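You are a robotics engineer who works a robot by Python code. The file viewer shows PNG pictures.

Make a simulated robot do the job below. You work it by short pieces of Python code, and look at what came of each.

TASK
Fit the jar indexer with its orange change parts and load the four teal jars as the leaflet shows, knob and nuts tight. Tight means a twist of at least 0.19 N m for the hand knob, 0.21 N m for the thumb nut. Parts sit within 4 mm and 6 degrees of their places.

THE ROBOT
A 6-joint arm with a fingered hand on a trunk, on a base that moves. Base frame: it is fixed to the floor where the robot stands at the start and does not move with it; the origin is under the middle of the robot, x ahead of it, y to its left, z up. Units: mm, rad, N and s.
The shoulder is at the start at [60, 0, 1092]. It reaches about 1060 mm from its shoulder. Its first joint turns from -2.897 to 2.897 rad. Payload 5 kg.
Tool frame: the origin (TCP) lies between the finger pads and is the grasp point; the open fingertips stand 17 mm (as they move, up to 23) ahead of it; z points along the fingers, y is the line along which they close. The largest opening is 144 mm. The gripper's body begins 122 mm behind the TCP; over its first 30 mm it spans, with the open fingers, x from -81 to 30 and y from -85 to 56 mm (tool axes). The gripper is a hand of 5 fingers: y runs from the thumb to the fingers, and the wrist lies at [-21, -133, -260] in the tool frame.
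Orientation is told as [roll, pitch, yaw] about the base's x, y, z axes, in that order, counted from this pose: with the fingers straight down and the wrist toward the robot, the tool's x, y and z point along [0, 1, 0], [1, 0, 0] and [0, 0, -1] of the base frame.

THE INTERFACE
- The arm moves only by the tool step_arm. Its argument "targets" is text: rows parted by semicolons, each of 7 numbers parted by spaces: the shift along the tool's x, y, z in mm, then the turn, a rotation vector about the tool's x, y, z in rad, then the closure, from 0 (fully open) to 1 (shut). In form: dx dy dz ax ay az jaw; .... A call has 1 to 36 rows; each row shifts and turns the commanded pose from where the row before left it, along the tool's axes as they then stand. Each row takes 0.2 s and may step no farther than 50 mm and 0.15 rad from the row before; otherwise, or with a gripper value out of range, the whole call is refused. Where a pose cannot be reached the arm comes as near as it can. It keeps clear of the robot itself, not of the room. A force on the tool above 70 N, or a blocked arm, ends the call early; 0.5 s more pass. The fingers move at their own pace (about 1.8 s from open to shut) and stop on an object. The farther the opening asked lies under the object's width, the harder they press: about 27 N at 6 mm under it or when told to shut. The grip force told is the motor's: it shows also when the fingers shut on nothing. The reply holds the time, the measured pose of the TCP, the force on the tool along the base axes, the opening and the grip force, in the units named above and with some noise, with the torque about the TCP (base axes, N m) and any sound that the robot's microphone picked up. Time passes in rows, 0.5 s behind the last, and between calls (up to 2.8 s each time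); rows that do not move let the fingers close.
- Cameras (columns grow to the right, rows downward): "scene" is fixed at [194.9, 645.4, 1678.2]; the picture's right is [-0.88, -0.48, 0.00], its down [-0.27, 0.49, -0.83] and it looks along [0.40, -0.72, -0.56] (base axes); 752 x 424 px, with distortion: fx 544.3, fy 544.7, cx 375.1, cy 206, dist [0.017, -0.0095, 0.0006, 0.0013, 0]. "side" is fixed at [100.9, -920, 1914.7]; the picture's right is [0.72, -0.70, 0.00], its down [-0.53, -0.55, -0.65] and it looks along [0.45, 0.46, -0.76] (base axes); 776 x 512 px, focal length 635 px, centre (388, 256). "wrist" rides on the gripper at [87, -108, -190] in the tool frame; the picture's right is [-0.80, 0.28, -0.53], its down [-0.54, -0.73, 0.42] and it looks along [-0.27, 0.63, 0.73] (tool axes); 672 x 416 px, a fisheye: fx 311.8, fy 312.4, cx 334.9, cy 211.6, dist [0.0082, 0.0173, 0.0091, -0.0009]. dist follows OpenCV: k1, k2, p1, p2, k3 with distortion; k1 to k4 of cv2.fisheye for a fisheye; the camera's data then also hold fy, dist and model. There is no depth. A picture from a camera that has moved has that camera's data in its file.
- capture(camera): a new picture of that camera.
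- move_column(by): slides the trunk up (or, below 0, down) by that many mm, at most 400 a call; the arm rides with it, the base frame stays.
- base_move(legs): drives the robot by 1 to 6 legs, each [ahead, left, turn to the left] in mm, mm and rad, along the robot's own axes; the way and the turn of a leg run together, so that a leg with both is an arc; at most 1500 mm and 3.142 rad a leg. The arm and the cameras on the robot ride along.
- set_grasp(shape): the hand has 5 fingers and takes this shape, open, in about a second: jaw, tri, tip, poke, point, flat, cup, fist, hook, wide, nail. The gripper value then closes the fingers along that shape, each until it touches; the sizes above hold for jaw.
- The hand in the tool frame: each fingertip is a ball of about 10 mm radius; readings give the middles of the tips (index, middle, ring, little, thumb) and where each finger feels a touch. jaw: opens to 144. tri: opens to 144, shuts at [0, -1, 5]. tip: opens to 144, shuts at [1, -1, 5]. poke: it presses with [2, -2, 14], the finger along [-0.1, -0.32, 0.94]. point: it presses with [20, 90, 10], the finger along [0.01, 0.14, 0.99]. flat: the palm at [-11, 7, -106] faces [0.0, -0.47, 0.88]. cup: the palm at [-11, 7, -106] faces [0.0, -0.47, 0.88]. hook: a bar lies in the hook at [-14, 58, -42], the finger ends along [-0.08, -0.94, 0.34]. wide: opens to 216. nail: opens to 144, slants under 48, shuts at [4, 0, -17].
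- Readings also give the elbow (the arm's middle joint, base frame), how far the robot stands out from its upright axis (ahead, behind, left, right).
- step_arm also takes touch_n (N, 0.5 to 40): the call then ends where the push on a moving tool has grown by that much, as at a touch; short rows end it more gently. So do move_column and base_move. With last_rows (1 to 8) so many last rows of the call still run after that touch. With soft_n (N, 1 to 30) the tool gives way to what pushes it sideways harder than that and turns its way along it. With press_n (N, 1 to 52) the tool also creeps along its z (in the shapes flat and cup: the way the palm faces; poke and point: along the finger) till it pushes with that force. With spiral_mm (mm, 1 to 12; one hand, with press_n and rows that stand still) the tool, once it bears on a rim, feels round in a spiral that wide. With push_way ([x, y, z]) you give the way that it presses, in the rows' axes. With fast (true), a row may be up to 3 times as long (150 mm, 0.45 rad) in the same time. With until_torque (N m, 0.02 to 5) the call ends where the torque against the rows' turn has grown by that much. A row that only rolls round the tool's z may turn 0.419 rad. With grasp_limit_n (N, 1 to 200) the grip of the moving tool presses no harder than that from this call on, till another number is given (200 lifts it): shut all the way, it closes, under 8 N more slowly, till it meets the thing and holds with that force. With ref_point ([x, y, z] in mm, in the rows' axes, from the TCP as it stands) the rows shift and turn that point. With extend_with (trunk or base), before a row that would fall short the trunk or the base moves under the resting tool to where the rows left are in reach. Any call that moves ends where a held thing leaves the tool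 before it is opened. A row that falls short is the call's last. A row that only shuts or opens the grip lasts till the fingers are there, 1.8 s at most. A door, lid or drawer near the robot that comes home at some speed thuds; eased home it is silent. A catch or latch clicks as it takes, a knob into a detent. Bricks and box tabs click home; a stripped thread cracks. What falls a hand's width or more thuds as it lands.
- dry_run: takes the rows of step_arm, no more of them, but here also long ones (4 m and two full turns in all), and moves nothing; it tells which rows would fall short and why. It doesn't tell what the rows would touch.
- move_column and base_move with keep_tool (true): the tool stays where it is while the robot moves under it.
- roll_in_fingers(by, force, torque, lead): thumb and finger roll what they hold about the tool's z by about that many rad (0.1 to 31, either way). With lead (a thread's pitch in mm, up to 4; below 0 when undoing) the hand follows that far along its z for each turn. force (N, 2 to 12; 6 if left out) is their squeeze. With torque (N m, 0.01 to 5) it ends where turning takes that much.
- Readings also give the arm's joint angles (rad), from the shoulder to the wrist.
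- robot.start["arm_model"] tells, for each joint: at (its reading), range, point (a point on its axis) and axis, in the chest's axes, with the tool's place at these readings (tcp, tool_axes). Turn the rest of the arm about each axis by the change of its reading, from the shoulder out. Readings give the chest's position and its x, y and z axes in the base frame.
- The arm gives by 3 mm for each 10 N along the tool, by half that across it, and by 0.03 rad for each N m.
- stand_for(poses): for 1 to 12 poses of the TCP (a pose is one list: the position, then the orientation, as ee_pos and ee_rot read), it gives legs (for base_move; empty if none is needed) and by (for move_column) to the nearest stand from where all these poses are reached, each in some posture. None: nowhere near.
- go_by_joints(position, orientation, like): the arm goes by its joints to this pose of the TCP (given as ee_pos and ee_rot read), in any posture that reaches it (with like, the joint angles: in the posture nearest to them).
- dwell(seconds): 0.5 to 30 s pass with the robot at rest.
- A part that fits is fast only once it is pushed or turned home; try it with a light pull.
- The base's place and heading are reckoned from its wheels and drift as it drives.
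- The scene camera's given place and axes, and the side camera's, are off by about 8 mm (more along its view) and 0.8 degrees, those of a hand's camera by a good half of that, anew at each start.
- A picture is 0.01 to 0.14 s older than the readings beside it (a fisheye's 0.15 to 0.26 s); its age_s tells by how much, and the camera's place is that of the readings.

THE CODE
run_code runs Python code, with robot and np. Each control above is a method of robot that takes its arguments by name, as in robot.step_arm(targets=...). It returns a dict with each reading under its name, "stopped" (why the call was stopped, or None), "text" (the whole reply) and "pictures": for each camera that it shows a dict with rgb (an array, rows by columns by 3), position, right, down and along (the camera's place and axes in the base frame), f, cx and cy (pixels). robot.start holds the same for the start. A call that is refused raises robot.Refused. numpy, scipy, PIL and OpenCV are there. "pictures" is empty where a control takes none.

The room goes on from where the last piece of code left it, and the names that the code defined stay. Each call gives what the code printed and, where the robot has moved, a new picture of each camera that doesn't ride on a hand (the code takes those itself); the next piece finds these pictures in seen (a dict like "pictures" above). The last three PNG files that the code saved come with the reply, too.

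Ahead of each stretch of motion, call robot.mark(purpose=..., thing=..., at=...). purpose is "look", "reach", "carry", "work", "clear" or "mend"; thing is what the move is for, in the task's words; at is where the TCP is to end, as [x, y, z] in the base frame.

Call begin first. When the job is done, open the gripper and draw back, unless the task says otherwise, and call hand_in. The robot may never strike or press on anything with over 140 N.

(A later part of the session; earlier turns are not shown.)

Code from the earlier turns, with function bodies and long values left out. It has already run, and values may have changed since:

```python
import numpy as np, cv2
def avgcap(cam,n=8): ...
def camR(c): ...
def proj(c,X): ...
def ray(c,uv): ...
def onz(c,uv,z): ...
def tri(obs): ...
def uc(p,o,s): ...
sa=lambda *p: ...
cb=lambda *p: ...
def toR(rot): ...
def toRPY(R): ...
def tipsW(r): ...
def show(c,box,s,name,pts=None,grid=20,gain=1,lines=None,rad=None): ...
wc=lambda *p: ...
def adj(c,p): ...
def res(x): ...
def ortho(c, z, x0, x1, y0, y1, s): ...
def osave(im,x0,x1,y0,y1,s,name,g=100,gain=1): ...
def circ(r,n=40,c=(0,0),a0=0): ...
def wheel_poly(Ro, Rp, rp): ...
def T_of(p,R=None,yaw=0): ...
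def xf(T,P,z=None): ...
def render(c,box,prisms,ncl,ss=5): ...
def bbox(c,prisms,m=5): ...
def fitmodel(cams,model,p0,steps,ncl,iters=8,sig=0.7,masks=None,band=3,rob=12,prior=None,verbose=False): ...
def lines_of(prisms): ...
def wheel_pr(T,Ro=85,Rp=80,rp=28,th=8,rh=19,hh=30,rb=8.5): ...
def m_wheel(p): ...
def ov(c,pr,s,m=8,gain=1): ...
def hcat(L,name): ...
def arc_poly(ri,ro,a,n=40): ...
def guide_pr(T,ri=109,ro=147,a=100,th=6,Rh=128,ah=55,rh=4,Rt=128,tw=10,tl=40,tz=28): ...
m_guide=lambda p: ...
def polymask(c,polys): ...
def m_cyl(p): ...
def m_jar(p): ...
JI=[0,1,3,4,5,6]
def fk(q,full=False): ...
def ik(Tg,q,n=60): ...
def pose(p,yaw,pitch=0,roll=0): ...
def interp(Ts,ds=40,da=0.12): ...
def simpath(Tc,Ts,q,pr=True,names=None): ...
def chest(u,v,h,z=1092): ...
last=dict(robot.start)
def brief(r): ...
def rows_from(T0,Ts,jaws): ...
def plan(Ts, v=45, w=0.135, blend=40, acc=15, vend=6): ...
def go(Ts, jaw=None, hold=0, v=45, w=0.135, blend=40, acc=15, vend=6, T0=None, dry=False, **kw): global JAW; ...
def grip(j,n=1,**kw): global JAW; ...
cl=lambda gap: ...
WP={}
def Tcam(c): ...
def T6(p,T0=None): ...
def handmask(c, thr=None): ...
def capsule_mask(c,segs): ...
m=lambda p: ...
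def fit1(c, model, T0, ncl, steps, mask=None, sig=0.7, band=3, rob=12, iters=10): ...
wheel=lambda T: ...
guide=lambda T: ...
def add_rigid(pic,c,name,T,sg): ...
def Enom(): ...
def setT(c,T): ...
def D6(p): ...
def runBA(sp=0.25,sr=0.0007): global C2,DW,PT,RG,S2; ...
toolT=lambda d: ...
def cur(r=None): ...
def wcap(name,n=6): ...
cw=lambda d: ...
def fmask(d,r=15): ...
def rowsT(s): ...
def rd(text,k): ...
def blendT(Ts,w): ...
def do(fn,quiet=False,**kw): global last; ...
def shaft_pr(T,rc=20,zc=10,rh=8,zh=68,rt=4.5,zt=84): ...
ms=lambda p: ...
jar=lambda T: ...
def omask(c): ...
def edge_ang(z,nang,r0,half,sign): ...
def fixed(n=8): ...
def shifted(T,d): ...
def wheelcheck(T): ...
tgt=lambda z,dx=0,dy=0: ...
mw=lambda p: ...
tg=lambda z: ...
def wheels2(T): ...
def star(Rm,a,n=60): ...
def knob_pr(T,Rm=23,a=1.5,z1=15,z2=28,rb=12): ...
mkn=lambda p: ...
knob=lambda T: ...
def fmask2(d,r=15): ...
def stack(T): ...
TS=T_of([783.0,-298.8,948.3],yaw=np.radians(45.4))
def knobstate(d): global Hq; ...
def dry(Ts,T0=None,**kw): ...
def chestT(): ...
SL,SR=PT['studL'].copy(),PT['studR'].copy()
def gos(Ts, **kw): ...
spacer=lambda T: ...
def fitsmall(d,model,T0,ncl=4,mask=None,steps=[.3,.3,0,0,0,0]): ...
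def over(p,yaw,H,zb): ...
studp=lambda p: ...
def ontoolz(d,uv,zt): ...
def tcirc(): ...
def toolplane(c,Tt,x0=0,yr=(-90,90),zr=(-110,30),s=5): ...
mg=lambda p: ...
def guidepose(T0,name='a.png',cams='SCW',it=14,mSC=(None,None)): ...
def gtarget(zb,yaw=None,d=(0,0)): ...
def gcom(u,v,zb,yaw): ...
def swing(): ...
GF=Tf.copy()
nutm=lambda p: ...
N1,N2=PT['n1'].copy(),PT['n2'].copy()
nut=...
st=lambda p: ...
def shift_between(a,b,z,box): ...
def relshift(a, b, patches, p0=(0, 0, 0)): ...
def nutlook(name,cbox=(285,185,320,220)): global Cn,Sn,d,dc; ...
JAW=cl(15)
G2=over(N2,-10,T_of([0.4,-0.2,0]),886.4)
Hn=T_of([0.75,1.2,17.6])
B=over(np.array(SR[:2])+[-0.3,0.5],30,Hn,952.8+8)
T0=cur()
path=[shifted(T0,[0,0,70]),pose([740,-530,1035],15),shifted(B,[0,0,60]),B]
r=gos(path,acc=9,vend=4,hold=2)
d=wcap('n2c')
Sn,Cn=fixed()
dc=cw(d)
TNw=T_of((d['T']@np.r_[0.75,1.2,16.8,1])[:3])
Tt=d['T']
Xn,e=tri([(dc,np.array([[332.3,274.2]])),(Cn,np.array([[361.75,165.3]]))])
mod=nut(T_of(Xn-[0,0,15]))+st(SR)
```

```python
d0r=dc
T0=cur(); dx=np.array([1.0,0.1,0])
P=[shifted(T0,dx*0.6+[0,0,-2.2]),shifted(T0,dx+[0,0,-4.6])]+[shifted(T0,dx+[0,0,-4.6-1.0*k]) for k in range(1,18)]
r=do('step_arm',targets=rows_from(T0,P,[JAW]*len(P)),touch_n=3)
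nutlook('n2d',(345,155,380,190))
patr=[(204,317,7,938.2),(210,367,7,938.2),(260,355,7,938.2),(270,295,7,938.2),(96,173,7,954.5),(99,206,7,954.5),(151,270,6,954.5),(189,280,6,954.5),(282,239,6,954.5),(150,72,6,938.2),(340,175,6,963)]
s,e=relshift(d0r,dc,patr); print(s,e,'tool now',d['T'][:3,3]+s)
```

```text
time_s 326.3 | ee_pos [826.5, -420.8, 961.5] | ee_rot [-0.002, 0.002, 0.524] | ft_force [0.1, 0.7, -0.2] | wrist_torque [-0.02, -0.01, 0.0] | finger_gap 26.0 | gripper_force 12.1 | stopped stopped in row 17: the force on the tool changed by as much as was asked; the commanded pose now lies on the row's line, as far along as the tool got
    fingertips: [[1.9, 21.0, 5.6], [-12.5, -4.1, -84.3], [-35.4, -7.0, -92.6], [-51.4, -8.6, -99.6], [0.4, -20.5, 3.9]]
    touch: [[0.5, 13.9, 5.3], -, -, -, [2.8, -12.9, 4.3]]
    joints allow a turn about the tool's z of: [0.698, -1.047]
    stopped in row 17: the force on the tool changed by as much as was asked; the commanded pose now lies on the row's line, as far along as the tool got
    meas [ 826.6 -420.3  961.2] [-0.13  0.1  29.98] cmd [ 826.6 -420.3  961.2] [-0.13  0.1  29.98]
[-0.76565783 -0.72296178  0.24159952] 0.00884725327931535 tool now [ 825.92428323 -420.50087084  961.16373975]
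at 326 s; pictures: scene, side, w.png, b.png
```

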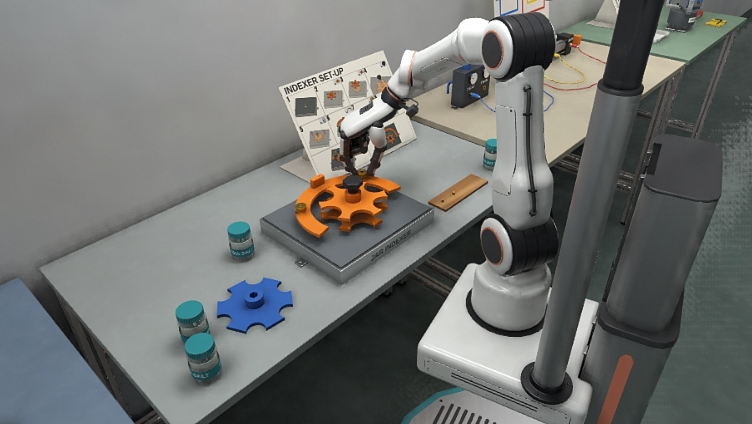

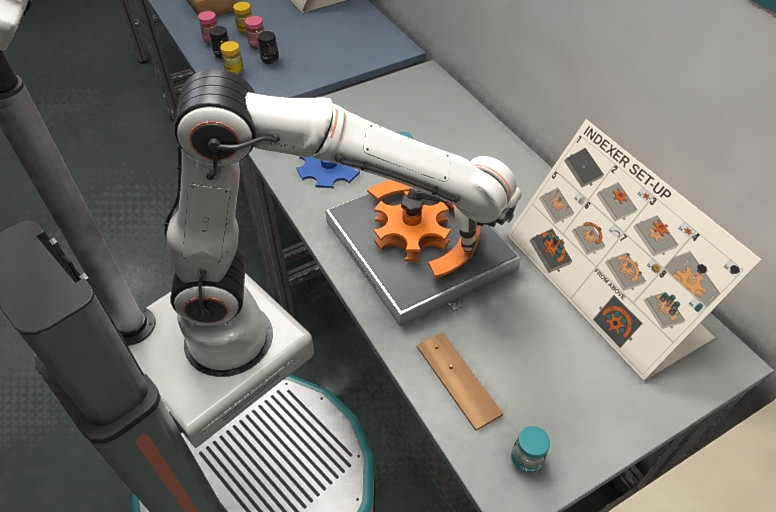

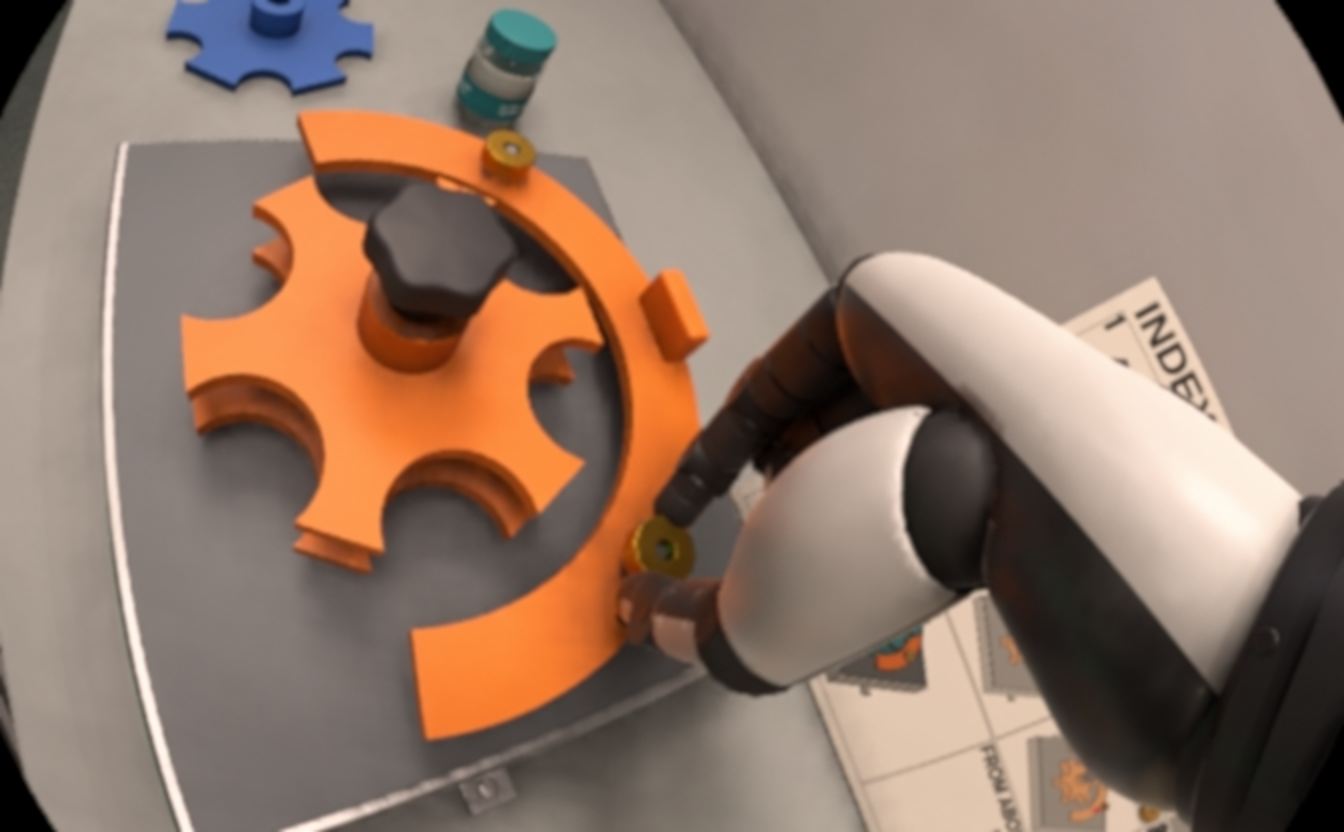

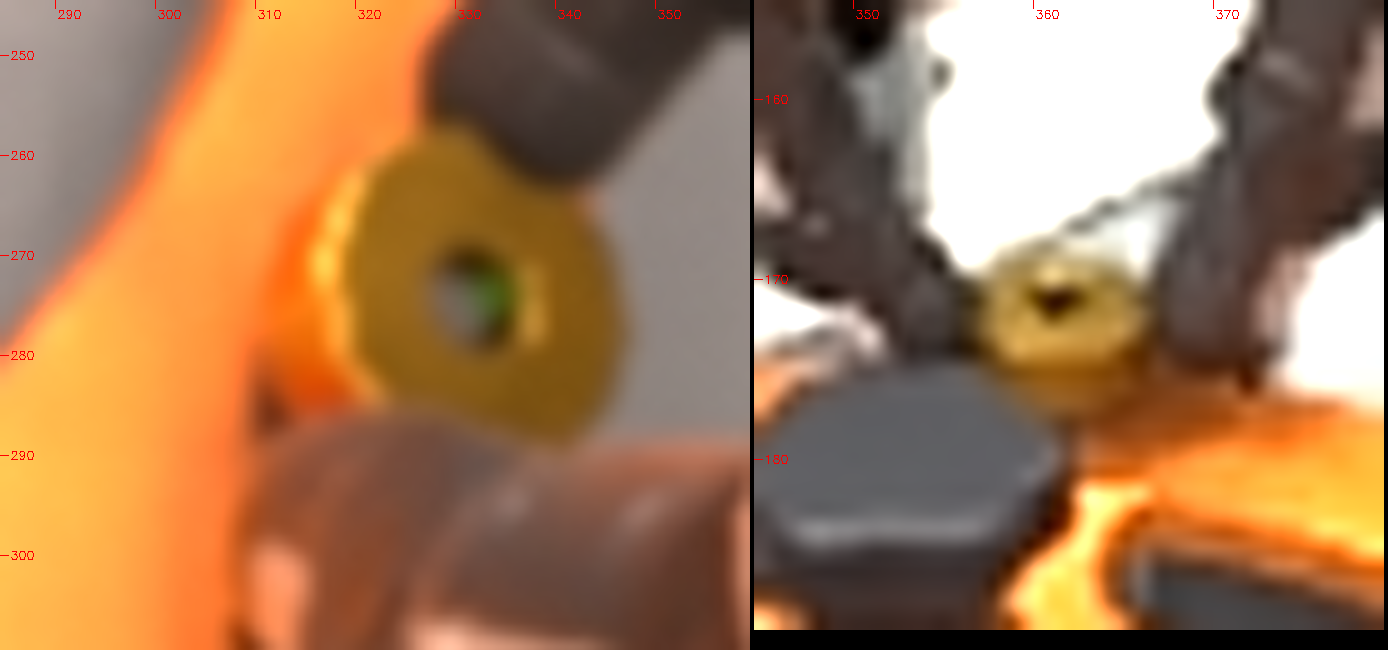

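```python
robot.mark(purpose='work',thing='second thumb nut',at=[float(x) for x in shifted(cur(),[0,0,-4])[:3,3]])
r=do('roll_in_fingers',by=20,force=9,lead=1.25)
print(r['text'].split('\n')[-3:])
nutlook('n2e',(345,155,380,190))
s,e=relshift(d0r,dc,patr); print(s,e,'tool now',d['T'][:3,3]+s)
```

```text
time_s 397.2 | ee_pos [828.6, -426.8, 956.6] | ee_rot [0.001, -0.015, 0.05] | ft_force [-2.0, -0.9, 6.9] | wrist_torque [-0.01, 0.22, -0.02] | finger_gap 26.6 | gripper_force 0.0 | stopped None
    mean force: [0.6, -4.63, 2.04]
    fingertips: [[1.8, 23.1, 5.7], [-10.8, -3.9, -70.7], [-34.4, -10.0, -82.0], [-51.9, -11.3, -89.9], [-2.7, -23.9, 4.3]]
    fingers rolled: 16.965
    strokes: 22
    meas [ 827.9 -426.1  956.7] [ 0.06 -0.94  2.85] cmd [ 827.9 -426.1  956.7] [ 0.06 -0.94  2.85]
['chest axes: [[1.0, 0.0042, -0.0002], [-0.0042, 1.0, 0.0002], [0.0002, -0.0002, 1.0]]', 'fingers rolled: 16.965', 'strokes: 22']
[-0.3039155  -1.44997739 -0.59824164] 0.05948783142736018 tool now [ 826.97039876 -426.90145399  956.23625358]
at 397 s; pictures: scene, side, w.png, b.png
```

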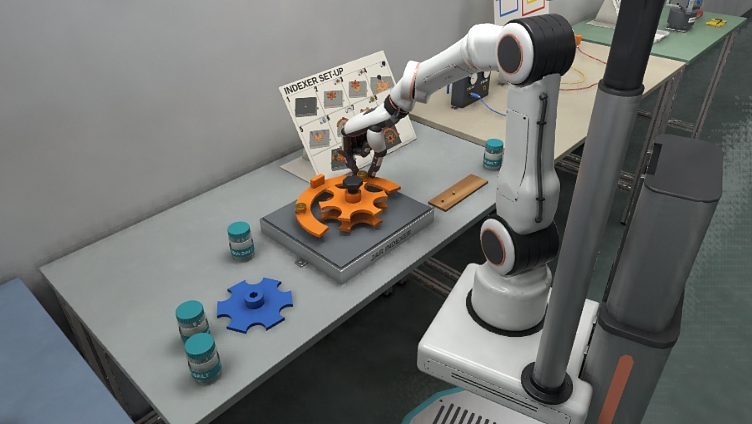

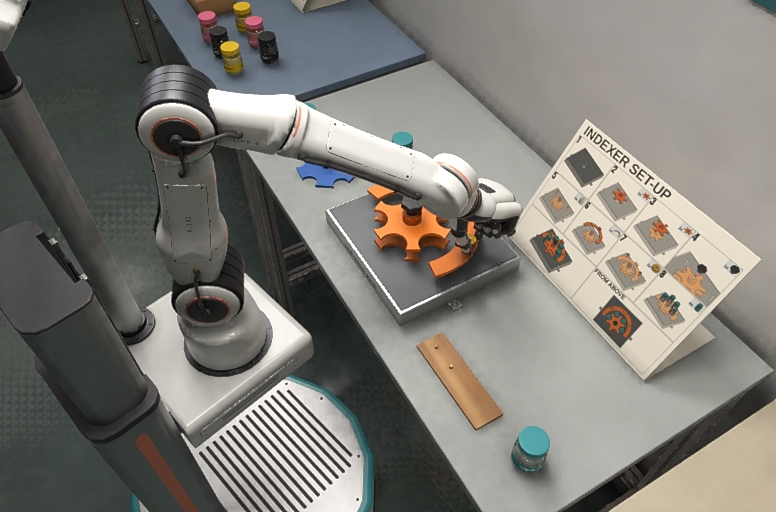

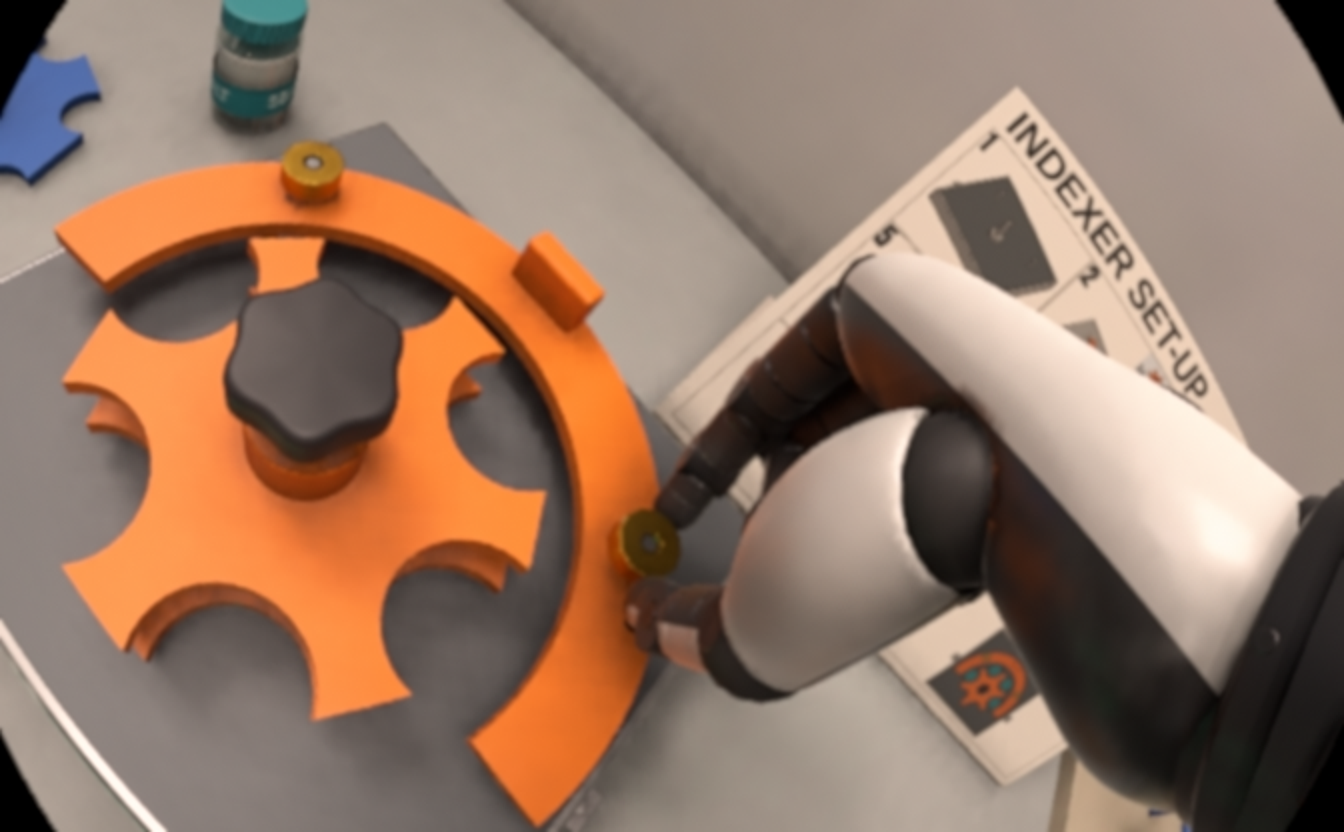

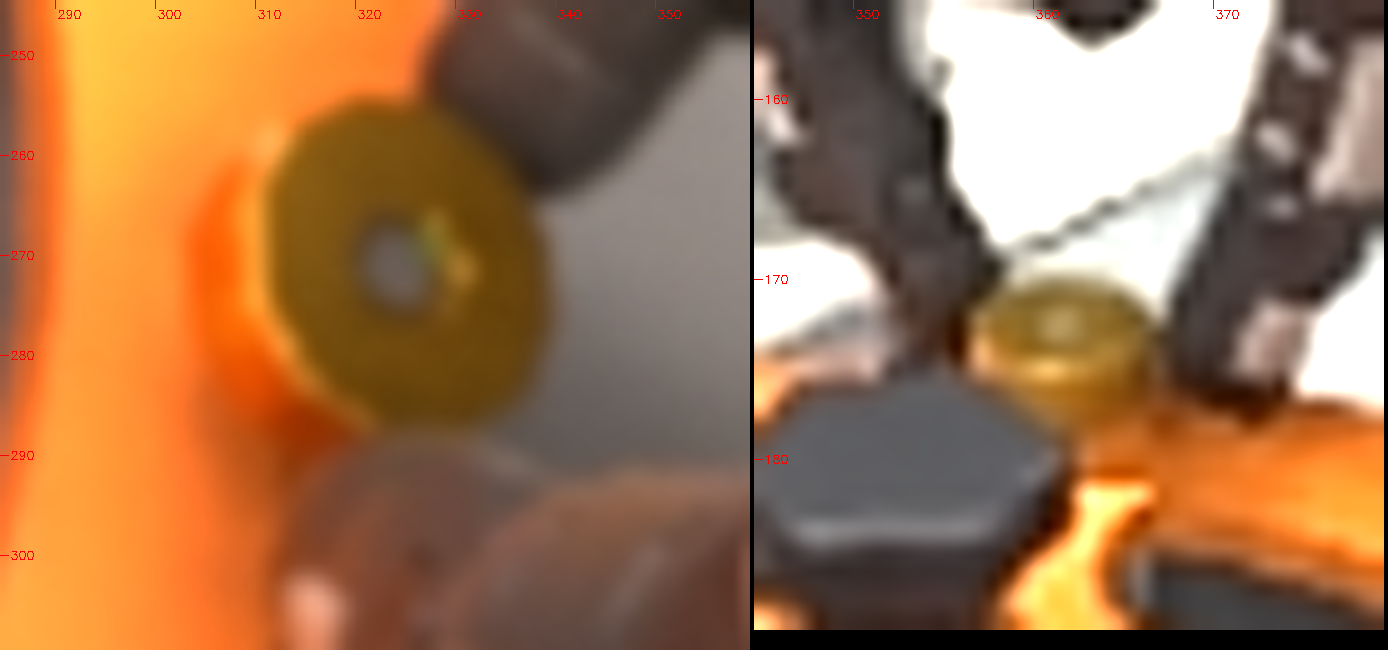

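```python
print(last['text'])
Tt=d['T']
Xn,e=tri([(dc,np.array([[324.8,271.2]])),(Cn,np.array([[361.6,172.7]]))]); print('nut',Xn,e,np.linalg.inv(Tt)@np.r_[Xn,1])
X=onz(dc,np.array([[324.8,271.2]]),953.6)[0]; print(X,np.linalg.inv(Tt)@np.r_[X,1])
print(proj(Cn,np.array([[*SR[:2],953.6]])))
```

```text
time_s: 397.2
ee_pos: [828.6, -426.8, 956.6]
ee_rot: [0.001, -0.015, 0.05]
ft_force: [-2.0, -0.9, 6.9]
mean force: [0.6, -4.63, 2.04]
wrist_torque: [-0.01, 0.22, -0.02]
finger_gap: 26.6
gripper_force: 0.0
shape: tip
fingertips: [[1.8, 23.1, 5.7], [-10.8, -3.9, -70.7], [-34.4, -10.0, -82.0], [-51.9, -11.3, -89.9], [-2.7, -23.9, 4.3]]
joint angles: [0.63, -0.007, 0.0, 2.128, 0.56, 0.705, -1.391]
elbow: [389.9, -238.2, 1395.0]
trunk travel left (down, up): [-450.0, 140.0]
robot x, y, heading: [303.5, -217.6, 0.004]
stands out: [585.0, 319.0, 319.0, 319.0]
chest position: [301.4, -215.8, 1040.4]
chest axes: [[1.0, 0.0042, -0.0002], [-0.0042, 1.0, 0.0002], [0.0002, -0.0002, 1.0]]
fingers rolled: 16.965
strokes: 22
nut [ 826.15200284 -417.81858243  954.47145426] [array([[-0.3,  0.8]]), array([[-0.2, -0.1]])] [ 7.67645482 -0.78583271  2.35778013  1.        ]
[ 827.3924192  -418.13264661  953.6       ] [7.3004633  0.42170855 3.25062731 1.        ]
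[[361.60412009 172.64539205]]
at 397 s; pictures: none, as the robot has not moved
```

```python
nc=np.array([826.5,-418.4])
B=over(nc,22,T_of([0.4,-0.2,0]),957.4)
robot.mark(purpose='mend',thing='second thumb nut',at=[float(x) for x in B[:3,3]])
T0=cur()
r=go([shifted(T0,[0,0,1.8]),shifted(B,[0,0,0.8]),B],jaw=[cl(34),cl(36),cl(36)],v=30,w=0.09,acc=10,vend=3,hold=2)
d=wcap('n2f'); dc=cw(d)
X=ontoolz(dc,np.array([[331.,275.]]),3.3)
show(dc,(285,245,360,310),10,'b.png',grid=10,gain=1.7,lines=lines_of(nut(T_of((d['T']@np.r_[0.4,-0.2,18.3,1])[:3]))));
```

```text
time_s 399.2 | ee_pos [827.6, -418.6, 957.4] | ee_rot [-0.006, -0.002, 0.379] | ft_force [0.1, -0.3, -0.4] | wrist_torque [0.0, 0.03, -0.01] | finger_gap 35.4 | gripper_force 0.1 | stopped None
    mean force: [0.0, 0.28, 0.55]
    fingertips: [[0.0, 26.7, 6.1], [-12.7, -4.5, -66.8], [-35.5, -10.2, -79.1], [-50.6, -12.6, -87.9], [0.6, -29.2, 4.2]]
    joints allow a turn about the tool's z of: [0.524, -1.222]
    meas [ 826.9 -418.7  957.1] [-0.33 -0.14 21.77] cmd [ 826.9 -418.7  957.3] [-0.08 -0.04 21.94]
at 399 s; pictures: scene, side, w.png, b.png
```

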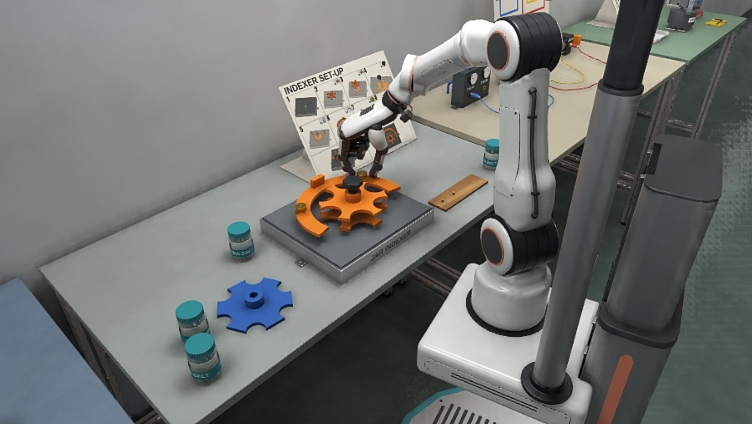

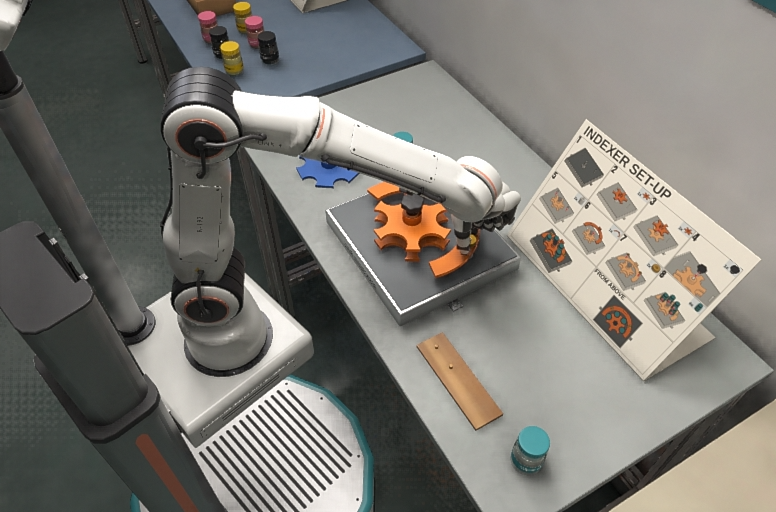

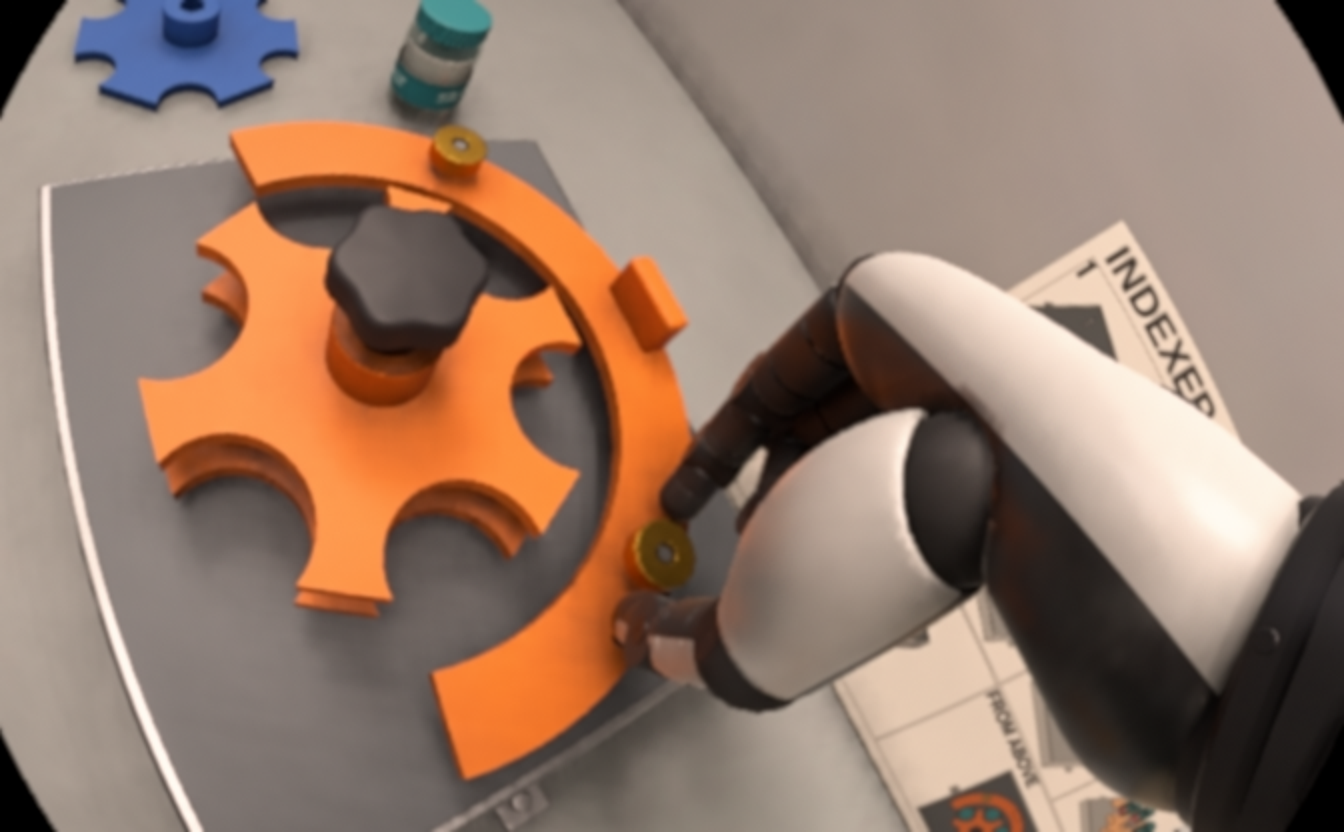

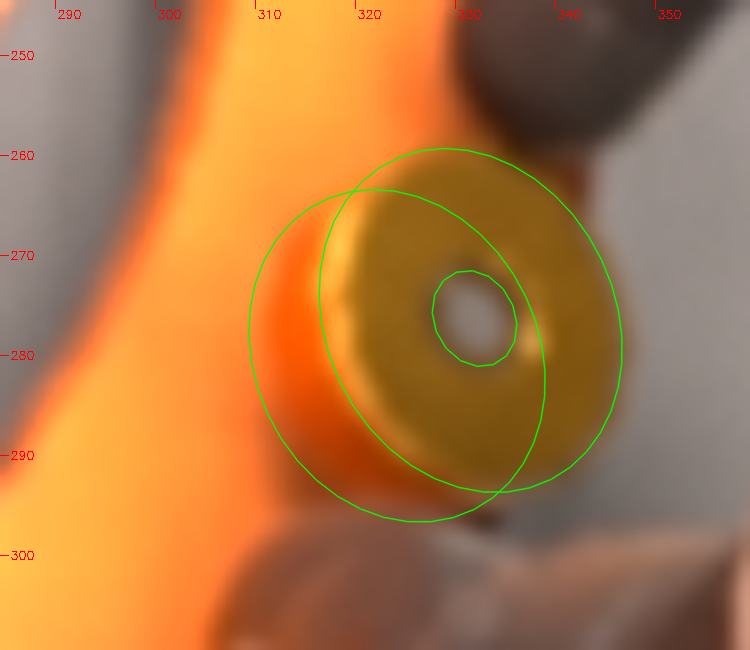

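```python
robot.mark(purpose='work',thing='second thumb nut',at=[float(x) for x in cur()[:3,3]])
r=grip(cl(15),3,grasp_limit_n=200)
c,_=tcirc(); print(c); tz=r['wrist_torque'][2]
if abs(c[0])<2.5 and c[2]<9:
    r=do('step_arm',targets='; '.join(['0 0 0 0 0 0.015 %.4f'%JAW]*32),until_torque=0.31-min(0.05,tz),ref_point=[float(c[0]),float(c[1]),0])
```

```text
time_s 400.9 | ee_pos [827.5, -418.6, 957.2] | ee_rot [-0.006, 0.0, 0.379] | ft_force [0.5, -0.7, -0.2] | wrist_torque [-0.04, 0.0, 0.02] | finger_gap 21.0 | gripper_force 12.1 | stopped None
    mean force: [-0.01, -0.09, 0.13]
    fingertips: [[1.6, 20.0, 5.6], [-12.4, -5.0, -80.2], [-36.8, -9.4, -91.1], [-50.8, -9.5, -98.2], [1.0, -20.0, 4.3]]
    touch: [[-0.3, 12.6, 5.6], -, -, -, [0.6, -12.9, 4.4]]
    joints allow a turn about the tool's z of: [0.524, -1.222]
    meas [ 826.8 -418.7  956.9] [-0.32 -0.07 21.78] cmd [ 826.9 -418.7  957.2] [-0.14 -0.04 21.9 ]
[ 0.15 -0.15  5.  ]
time_s 407.8 | ee_pos [826.4, -418.7, 956.4] | ee_rot [-0.001, 0.0, -0.09] | ft_force [-1.1, 0.2, 0.0] | wrist_torque [0.03, 0.0, 0.09] | finger_gap 19.1 | gripper_force 18.9 | stopped None
    fingertips: [[1.4, 18.1, 5.0], [-12.1, -2.9, -83.1], [-35.0, -6.1, -93.3], [-51.4, -7.0, -100.7], [-0.2, -17.5, 3.0]]
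    touch: [[1.5, 13.4, 4.8], -, -, -, [0.9, -13.2, 3.0]]
    joints allow a turn about the tool's z of: [0.0, -1.745]
    meas [ 826.2 -418.   956.6] [ 0.01 -0.01 -5.22] cmd [ 826.7 -418.5  957.1] [-0.08 -0.08 -5.51]
at 408 s; pictures: scene, side
```

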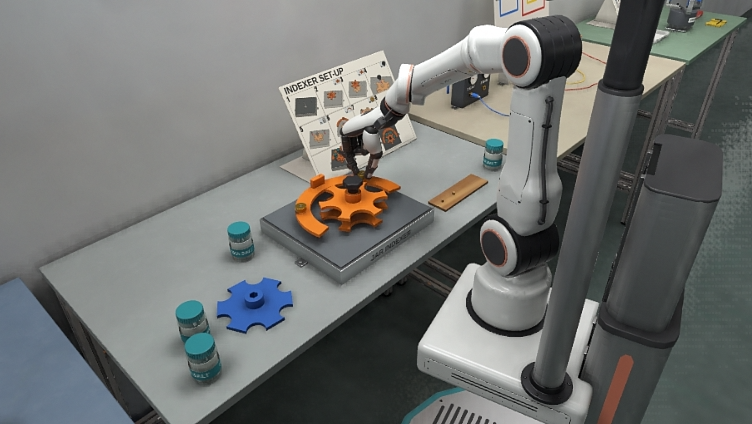

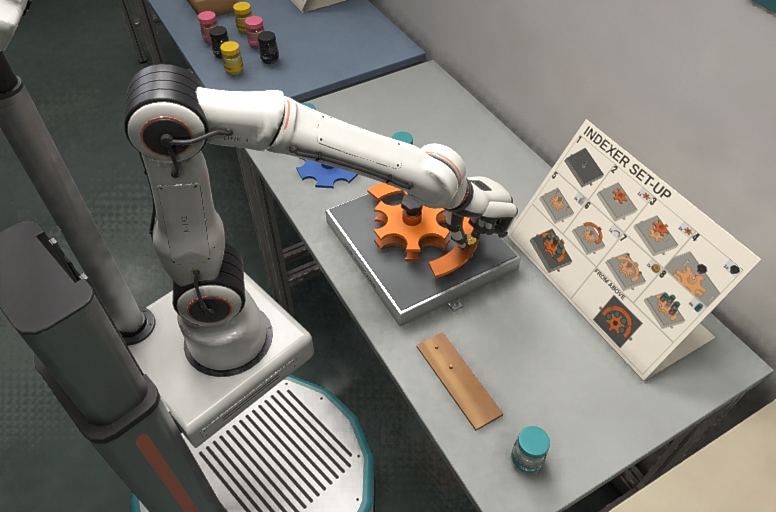

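```python
d=wcap('n2g'); dc=cw(d)
print(GF)
hcat([show(cw(WP[k]),(295,245,360,310),7,None,grid=10,gain=1.7) for k in('n1h','n2f','n2g')],'b.png')
for y in (-20,-40,-70): 
    B=over(nc,y,T_of([0.4,-0.2,0]),957.4); P,si=plan([cur(),B]); print(y,dry(P)[:400])
```

```text
[[   0.96792814    0.25121594    0.00238256  780.98390992]
 [  -0.25122069    0.96792785    0.00195965 -298.55093202]
 [  -0.00181385   -0.00249535    0.99999524  932.06596458]
 [   0.            0.            0.            1.        ]]
-20 every row is in reach
fingertips at the last pose, as now bent (base frame): [[844.0, -423.0, 952.0], [820.0, -429.0, 1040.0], [809.0, -450.0, 1050.0], [802.0, -465.0, 1057.0], [810.0, -413.0, 954.0]]
-40 every row is in reach
fingertips at the last pose, as now bent (base frame): [[842.0, -429.0, 952.0], [816.0, -426.0, 1040.0], [799.0, -442.0, 1050.0], [788.0, -454.0, 1057.0], [813.0, -407.0, 954.0]]
-70 every row is in reach
fingertips at the last pose, as now bent (base frame): [[834.0, -435.0, 952.0], [814.0, -420.0, 1040.0], [791.0, -425.0, 1050.0], [775.0, -430.0, 1057.0], [820.0, -402.0, 954.0]]
at 408 s; pictures: scene, side, w.png, b.png
```

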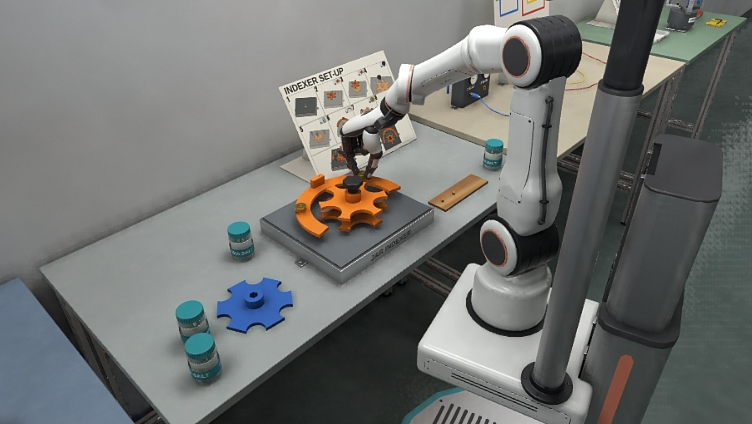

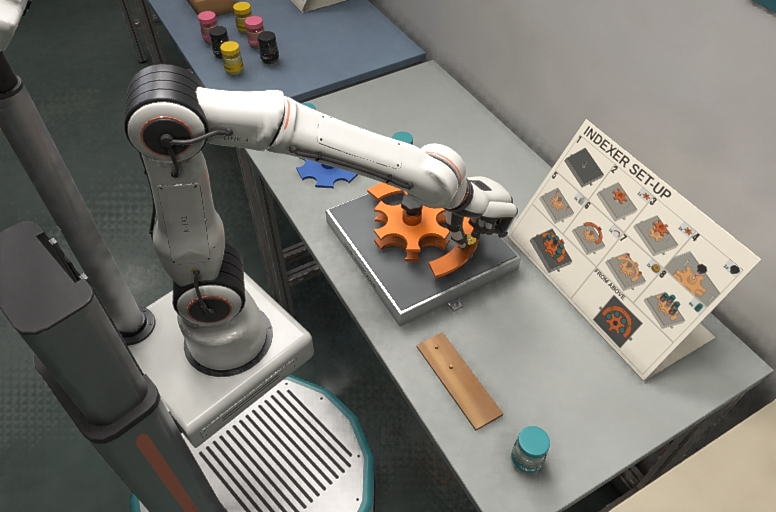

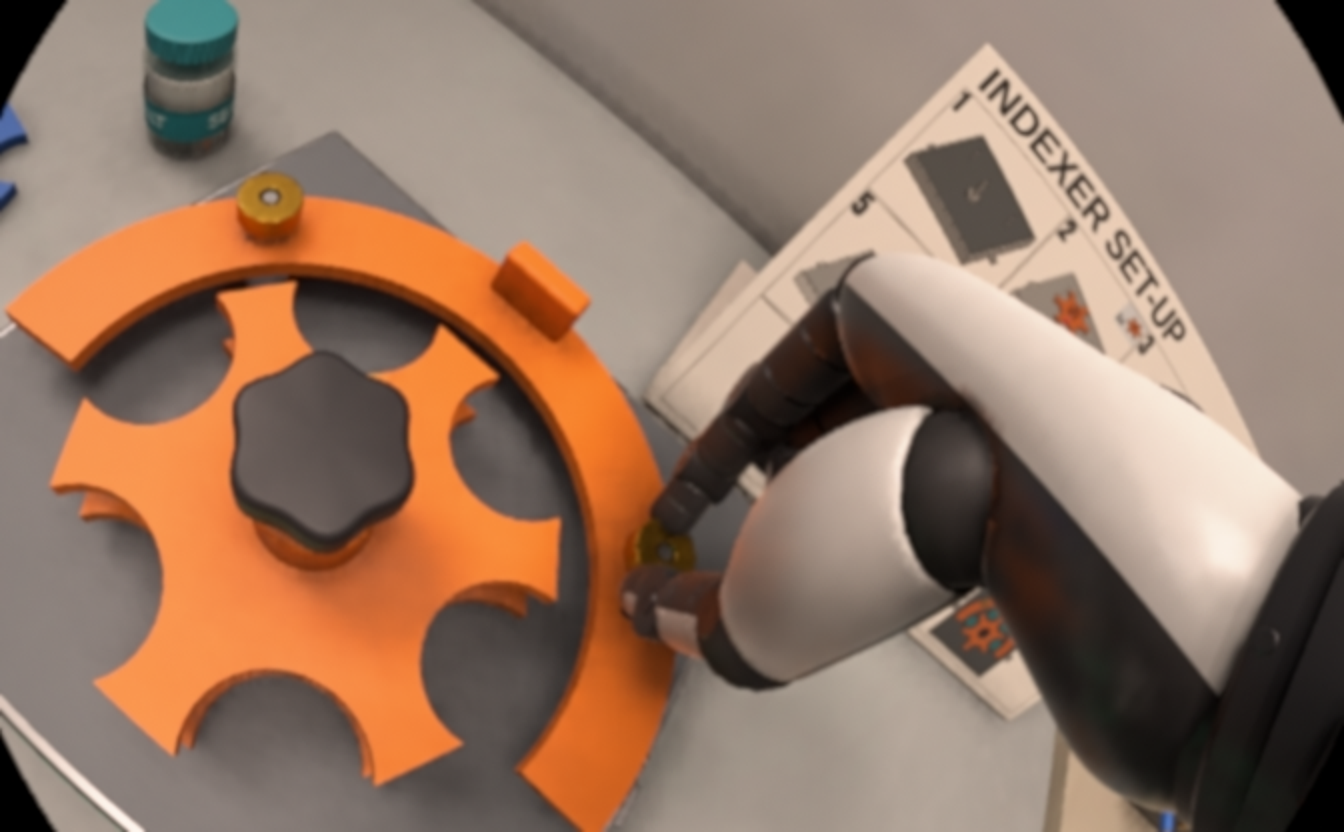

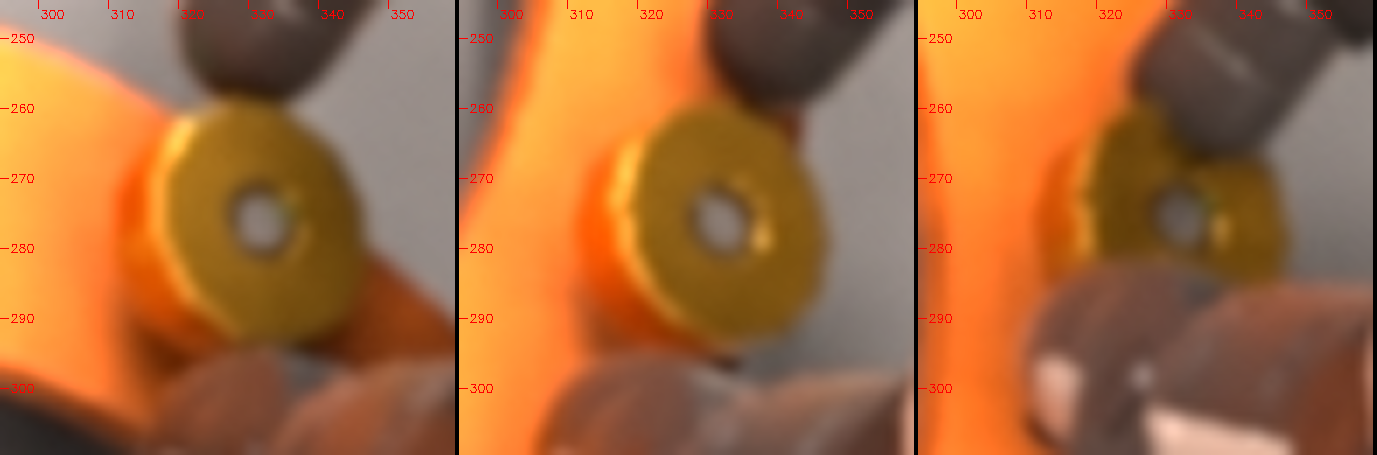

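```python
print(TS)
def camoff(dw):
    c=cw(dw)
    mk=lambda p:T_of(p[:3])
    p=fitmodel([c],lambda p:guide(mk(p)@GF)+[(a,b,c_,d_,None if e is None else e+6,f+6) for a,b,c_,d_,e,f in stack(mk(p)@TS)],np.zeros(3),[.4,.4,.6],12,iters=10,masks=[fmask(c)],sig=1.0,band=4,rob=12)
    return p
for k in ('n1e','n1g','n1h','n2c','n2d','n2e','n2f','n2g'):
    try:
        p=camoff(WP[k]); print(k,p.round(2),'tool true',(WP[k]['T'][:3,3]-p).round(1),np.degrees(toRPY(WP[k]['T'][:3,:3])).round(2))
    except Exception as ex: print(k,ex)
```

```text
[[   0.70215305   -0.71202605    0.          783.        ]
 [   0.71202605    0.70215305    0.         -298.8       ]
 [   0.            0.            1.          948.3       ]
 [   0.            0.            0.            1.        ]]
n1e [-2.    0.3   0.16] tool true [ 882.6 -215.4  979.6] [ 0.22  0.1  40.45]
n1g [-0.98  0.05  0.45] tool true [ 880.6 -215.3  959.7] [ 0.17 -0.09 40.47]
n1h [-2.62  1.09  0.66] tool true [ 880.4 -215.7  955.3] [-0.02 -0.04 40.37]
n2c [-0.13 -0.38  0.88] tool true [ 825.1 -419.7  978.2] [-0.15  0.08 30.02]
n2d [0.67 0.26 0.56] tool true [ 826.  -420.   960.4] [-0.15  0.09 29.93]
n2e [-0.19  0.65  1.43] tool true [ 827.5 -426.1  955.4] [ 0.06 -1.03  2.83]
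n2f [-0.17 -0.45 -0.33] tool true [ 826.4 -418.3  957.1] [-0.31 -0.16 21.82]
n2g [-0.32  1.24  0.88] tool true [ 826.3 -418.5  955.9] [ 0.08 -0.02 -5.29]
at 408 s; pictures: none, as the robot has not moved
```

```python
print(last['text'])
print(JI)
import re
q=np.array(eval(re.search(r'joint angles: (.*)',last['text']).group(1)))
Ts=[cur()]+[over(nc,y,T_of([0.4,-0.2,0]),957) for y in range(-15,-100,-10)]
simpath(chestT(),Ts,q,names=[-5]+list(range(-15,-100,-10)))
print([(j['at'],j['range']) for j in robot.start['arm_model']['joints']] if isinstance(robot.start['arm_model'],dict) and 'joints' in robot.start['arm_model'] else robot.start['arm_model'])
```

```text
time_s: 407.8
ee_pos: [826.4, -418.7, 956.4]
ee_rot: [-0.001, 0.0, -0.09]
ft_force: [-1.1, 0.2, 0.0]
wrist_torque: [0.03, 0.0, 0.09]
finger_gap: 19.1
gripper_force: 18.9
shape: tip
fingertips: [[1.4, 18.1, 5.0], [-12.1, -2.9, -83.1], [-35.0, -6.1, -93.3], [-51.4, -7.0, -100.7], [-0.2, -17.5, 3.0]]
touch: [[1.5, 13.4, 4.8], -, -, -, [0.9, -13.2, 3.0]]
joint angles: [0.574, -0.049, 0.0, 2.164, 0.443, 0.595, -1.08]
elbow: [377.1, -230.3, 1399.1]
joints allow a turn about the tool's z of: [0.0, -1.745]
trunk travel left (down, up): [-450.0, 140.0]
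robot x, y, heading: [303.4, -217.6, 0.004]
stands out: [586.0, 319.0, 319.0, 319.0]
chest position: [301.7, -215.8, 1040.4]
chest axes: [[1.0, 0.0042, -0.0005], [-0.0042, 1.0, 0.0001], [0.0005, -0.0001, 1.0]]
[0, 1, 3, 4, 5, 6]
-15 err 0.1 smin 0.18 dq 0.21 [ 0.53 -0.08  2.2   0.26  0.49 -0.69] elbow [ 371. -220. 1396.]
-25 err 0.1 smin 0.16 dq 0.27 [ 0.47 -0.1   2.22 -0.07  0.44 -0.17] elbow [ 365. -216. 1396.]
-35 err 0.0 smin 0.16 dq 0.27 [ 0.4  -0.11  2.22 -0.44  0.47  0.35] elbow [ 363. -215. 1396.]
-45 err 0.0 smin 0.19 dq 0.21 [ 0.34 -0.1   2.21 -0.72  0.58  0.74] elbow [ 367. -217. 1396.]
-55 err 0.0 smin 0.23 dq 0.14 [ 0.28 -0.07  2.19 -0.89  0.72  1.  ] elbow [ 376. -219. 1396.]
-65 err 0.0 smin 0.29 dq 0.10 [ 0.24 -0.03  2.15 -0.99  0.87  1.17] elbow [ 389. -221. 1395.]
-75 err 0.0 smin 0.34 dq 0.08 [ 0.2   0.01  2.09 -1.05  1.03  1.3 ] elbow [ 406. -224. 1394.]
-85 err 0.0 smin 0.38 dq 0.08 [ 0.17  0.07  2.03 -1.08  1.18  1.4 ] elbow [ 425. -226. 1391.]
-95 err 0.0 smin 0.40 dq 0.07 [ 0.15  0.13  1.96 -1.1   1.33  1.48] elbow [ 445. -228. 1386.]
{'at': [1.74114, -0.25621, 0.0, 1.91009, -0.00628, 1.96175, -2.39843], 'range': [[-2.86234, 2.86234], [-1.46608, 2.05949], [0.0, 0.0], [0.03491, 2.56563], [-2.86234, 2.86234], [-2.86234, 2.86234], [-3.00197, 3.00197]], 'point': [[60.3, 0.3, -171.4], [60.4, 0.3, 0.2], [65.0, 26.9, 102.9], [69.3, 51.5, 352.3], [46.6, -80.7, 380.5], [-0.5, -354.7, 357.4], [41.6, -354.7, 301.5]], 'axis': [[-0.0004, -0.0003, -1.0], [0.9855, -0.1696, -0.0003], [0.0, 0.0, 0.0], [0.9855, -0.1696, -0.0003], [-0.169, -0.9822, -0.0825], [0.7689, -0.6376, -0.047], [0.6015, -0.0002, -0.7989]], 'slides': [False, False, False, False, False, False, False], 'tcp': [132.7, -333.4, 97.2], 'tool_axes': [[0.0, 1.0, -0.0002], [1.0, 0.0, -0.0004], [-0.0004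, -0.0002, -1.0]]}
at 408 s; pictures: none, as the robot has not moved
```

```python
nc=np.array([826.6,-418.5]); Hc=T_of([0.5,-0.2,0])
B=over(nc,-61,Hc,955.3)
robot.mark(purpose='mend',thing='second thumb nut',at=[float(x) for x in B[:3,3]])
r=grip(cl(40),1)
r=go([over(nc,-12,Hc,960),over(nc,-52,Hc,960),B],v=30,w=0.085,acc=10,vend=3,hold=2,blend=20)
d=wcap('n2h'); dc=cw(d); p=camoff(d); print('true',(d['T'][:3,3]-p).round(1))
show(dc,(285,245,360,310),10,'b.png',grid=10,gain=1.7,lines=lines_of(nut(T_of((d['T']@np.r_[0.5,-0.2,16.3,1])[:3]))));
```

```text
time_s 409.5 | ee_pos [826.7, -418.8, 956.9] | ee_rot [-0.001, 0.003, -0.095] | ft_force [0.2, 0.2, 0.2] | wrist_torque [-0.01, 0.0, 0.01] | finger_gap 42.7 | gripper_force 0.0 | stopped None
    mean force: [-0.44, 0.38, -0.58]
    fingertips: [[0.2, 30.2, 6.3], [-11.9, -6.5, -66.6], [-34.6, -9.5, -79.4], [-51.4, -10.7, -87.5], [0.2, -30.8, 4.3]]
    joints allow a turn about the tool's z of: [0.0, -1.745]
    meas [ 826.8 -418.8  957.3] [-0.1   0.15 -5.34] cmd [ 826.7 -418.6  957.1] [-0.08 -0.02 -5.46]
time_s 413.0 | ee_pos [827.3, -419.0, 954.7] | ee_rot [0.002, -0.001, -1.062] | ft_force [-0.1, -1.0, 1.0] | wrist_torque [0.0, -0.01, 0.01] | finger_gap 42.6 | gripper_force 0.0 | stopped None
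    mean force: [0.12, -0.17, 0.11]
    fingertips: [[0.2, 30.2, 6.3], [-11.9, -6.5, -66.6], [-34.6, -9.5, -79.4], [-51.4, -10.7, -87.5], [0.2, -30.8, 4.3]]
    joints allow a turn about the tool's z of: [3.142, -0.349]
    meas [ 826.7 -419.   955.1] [  0.08   0.01 -60.85] cmd [ 826.4 -419.   955.2] [  0.02   0.   -60.96]
true [ 826.2 -418.9  953.6]
at 413 s; pictures: scene, side, w.png, b.png
```

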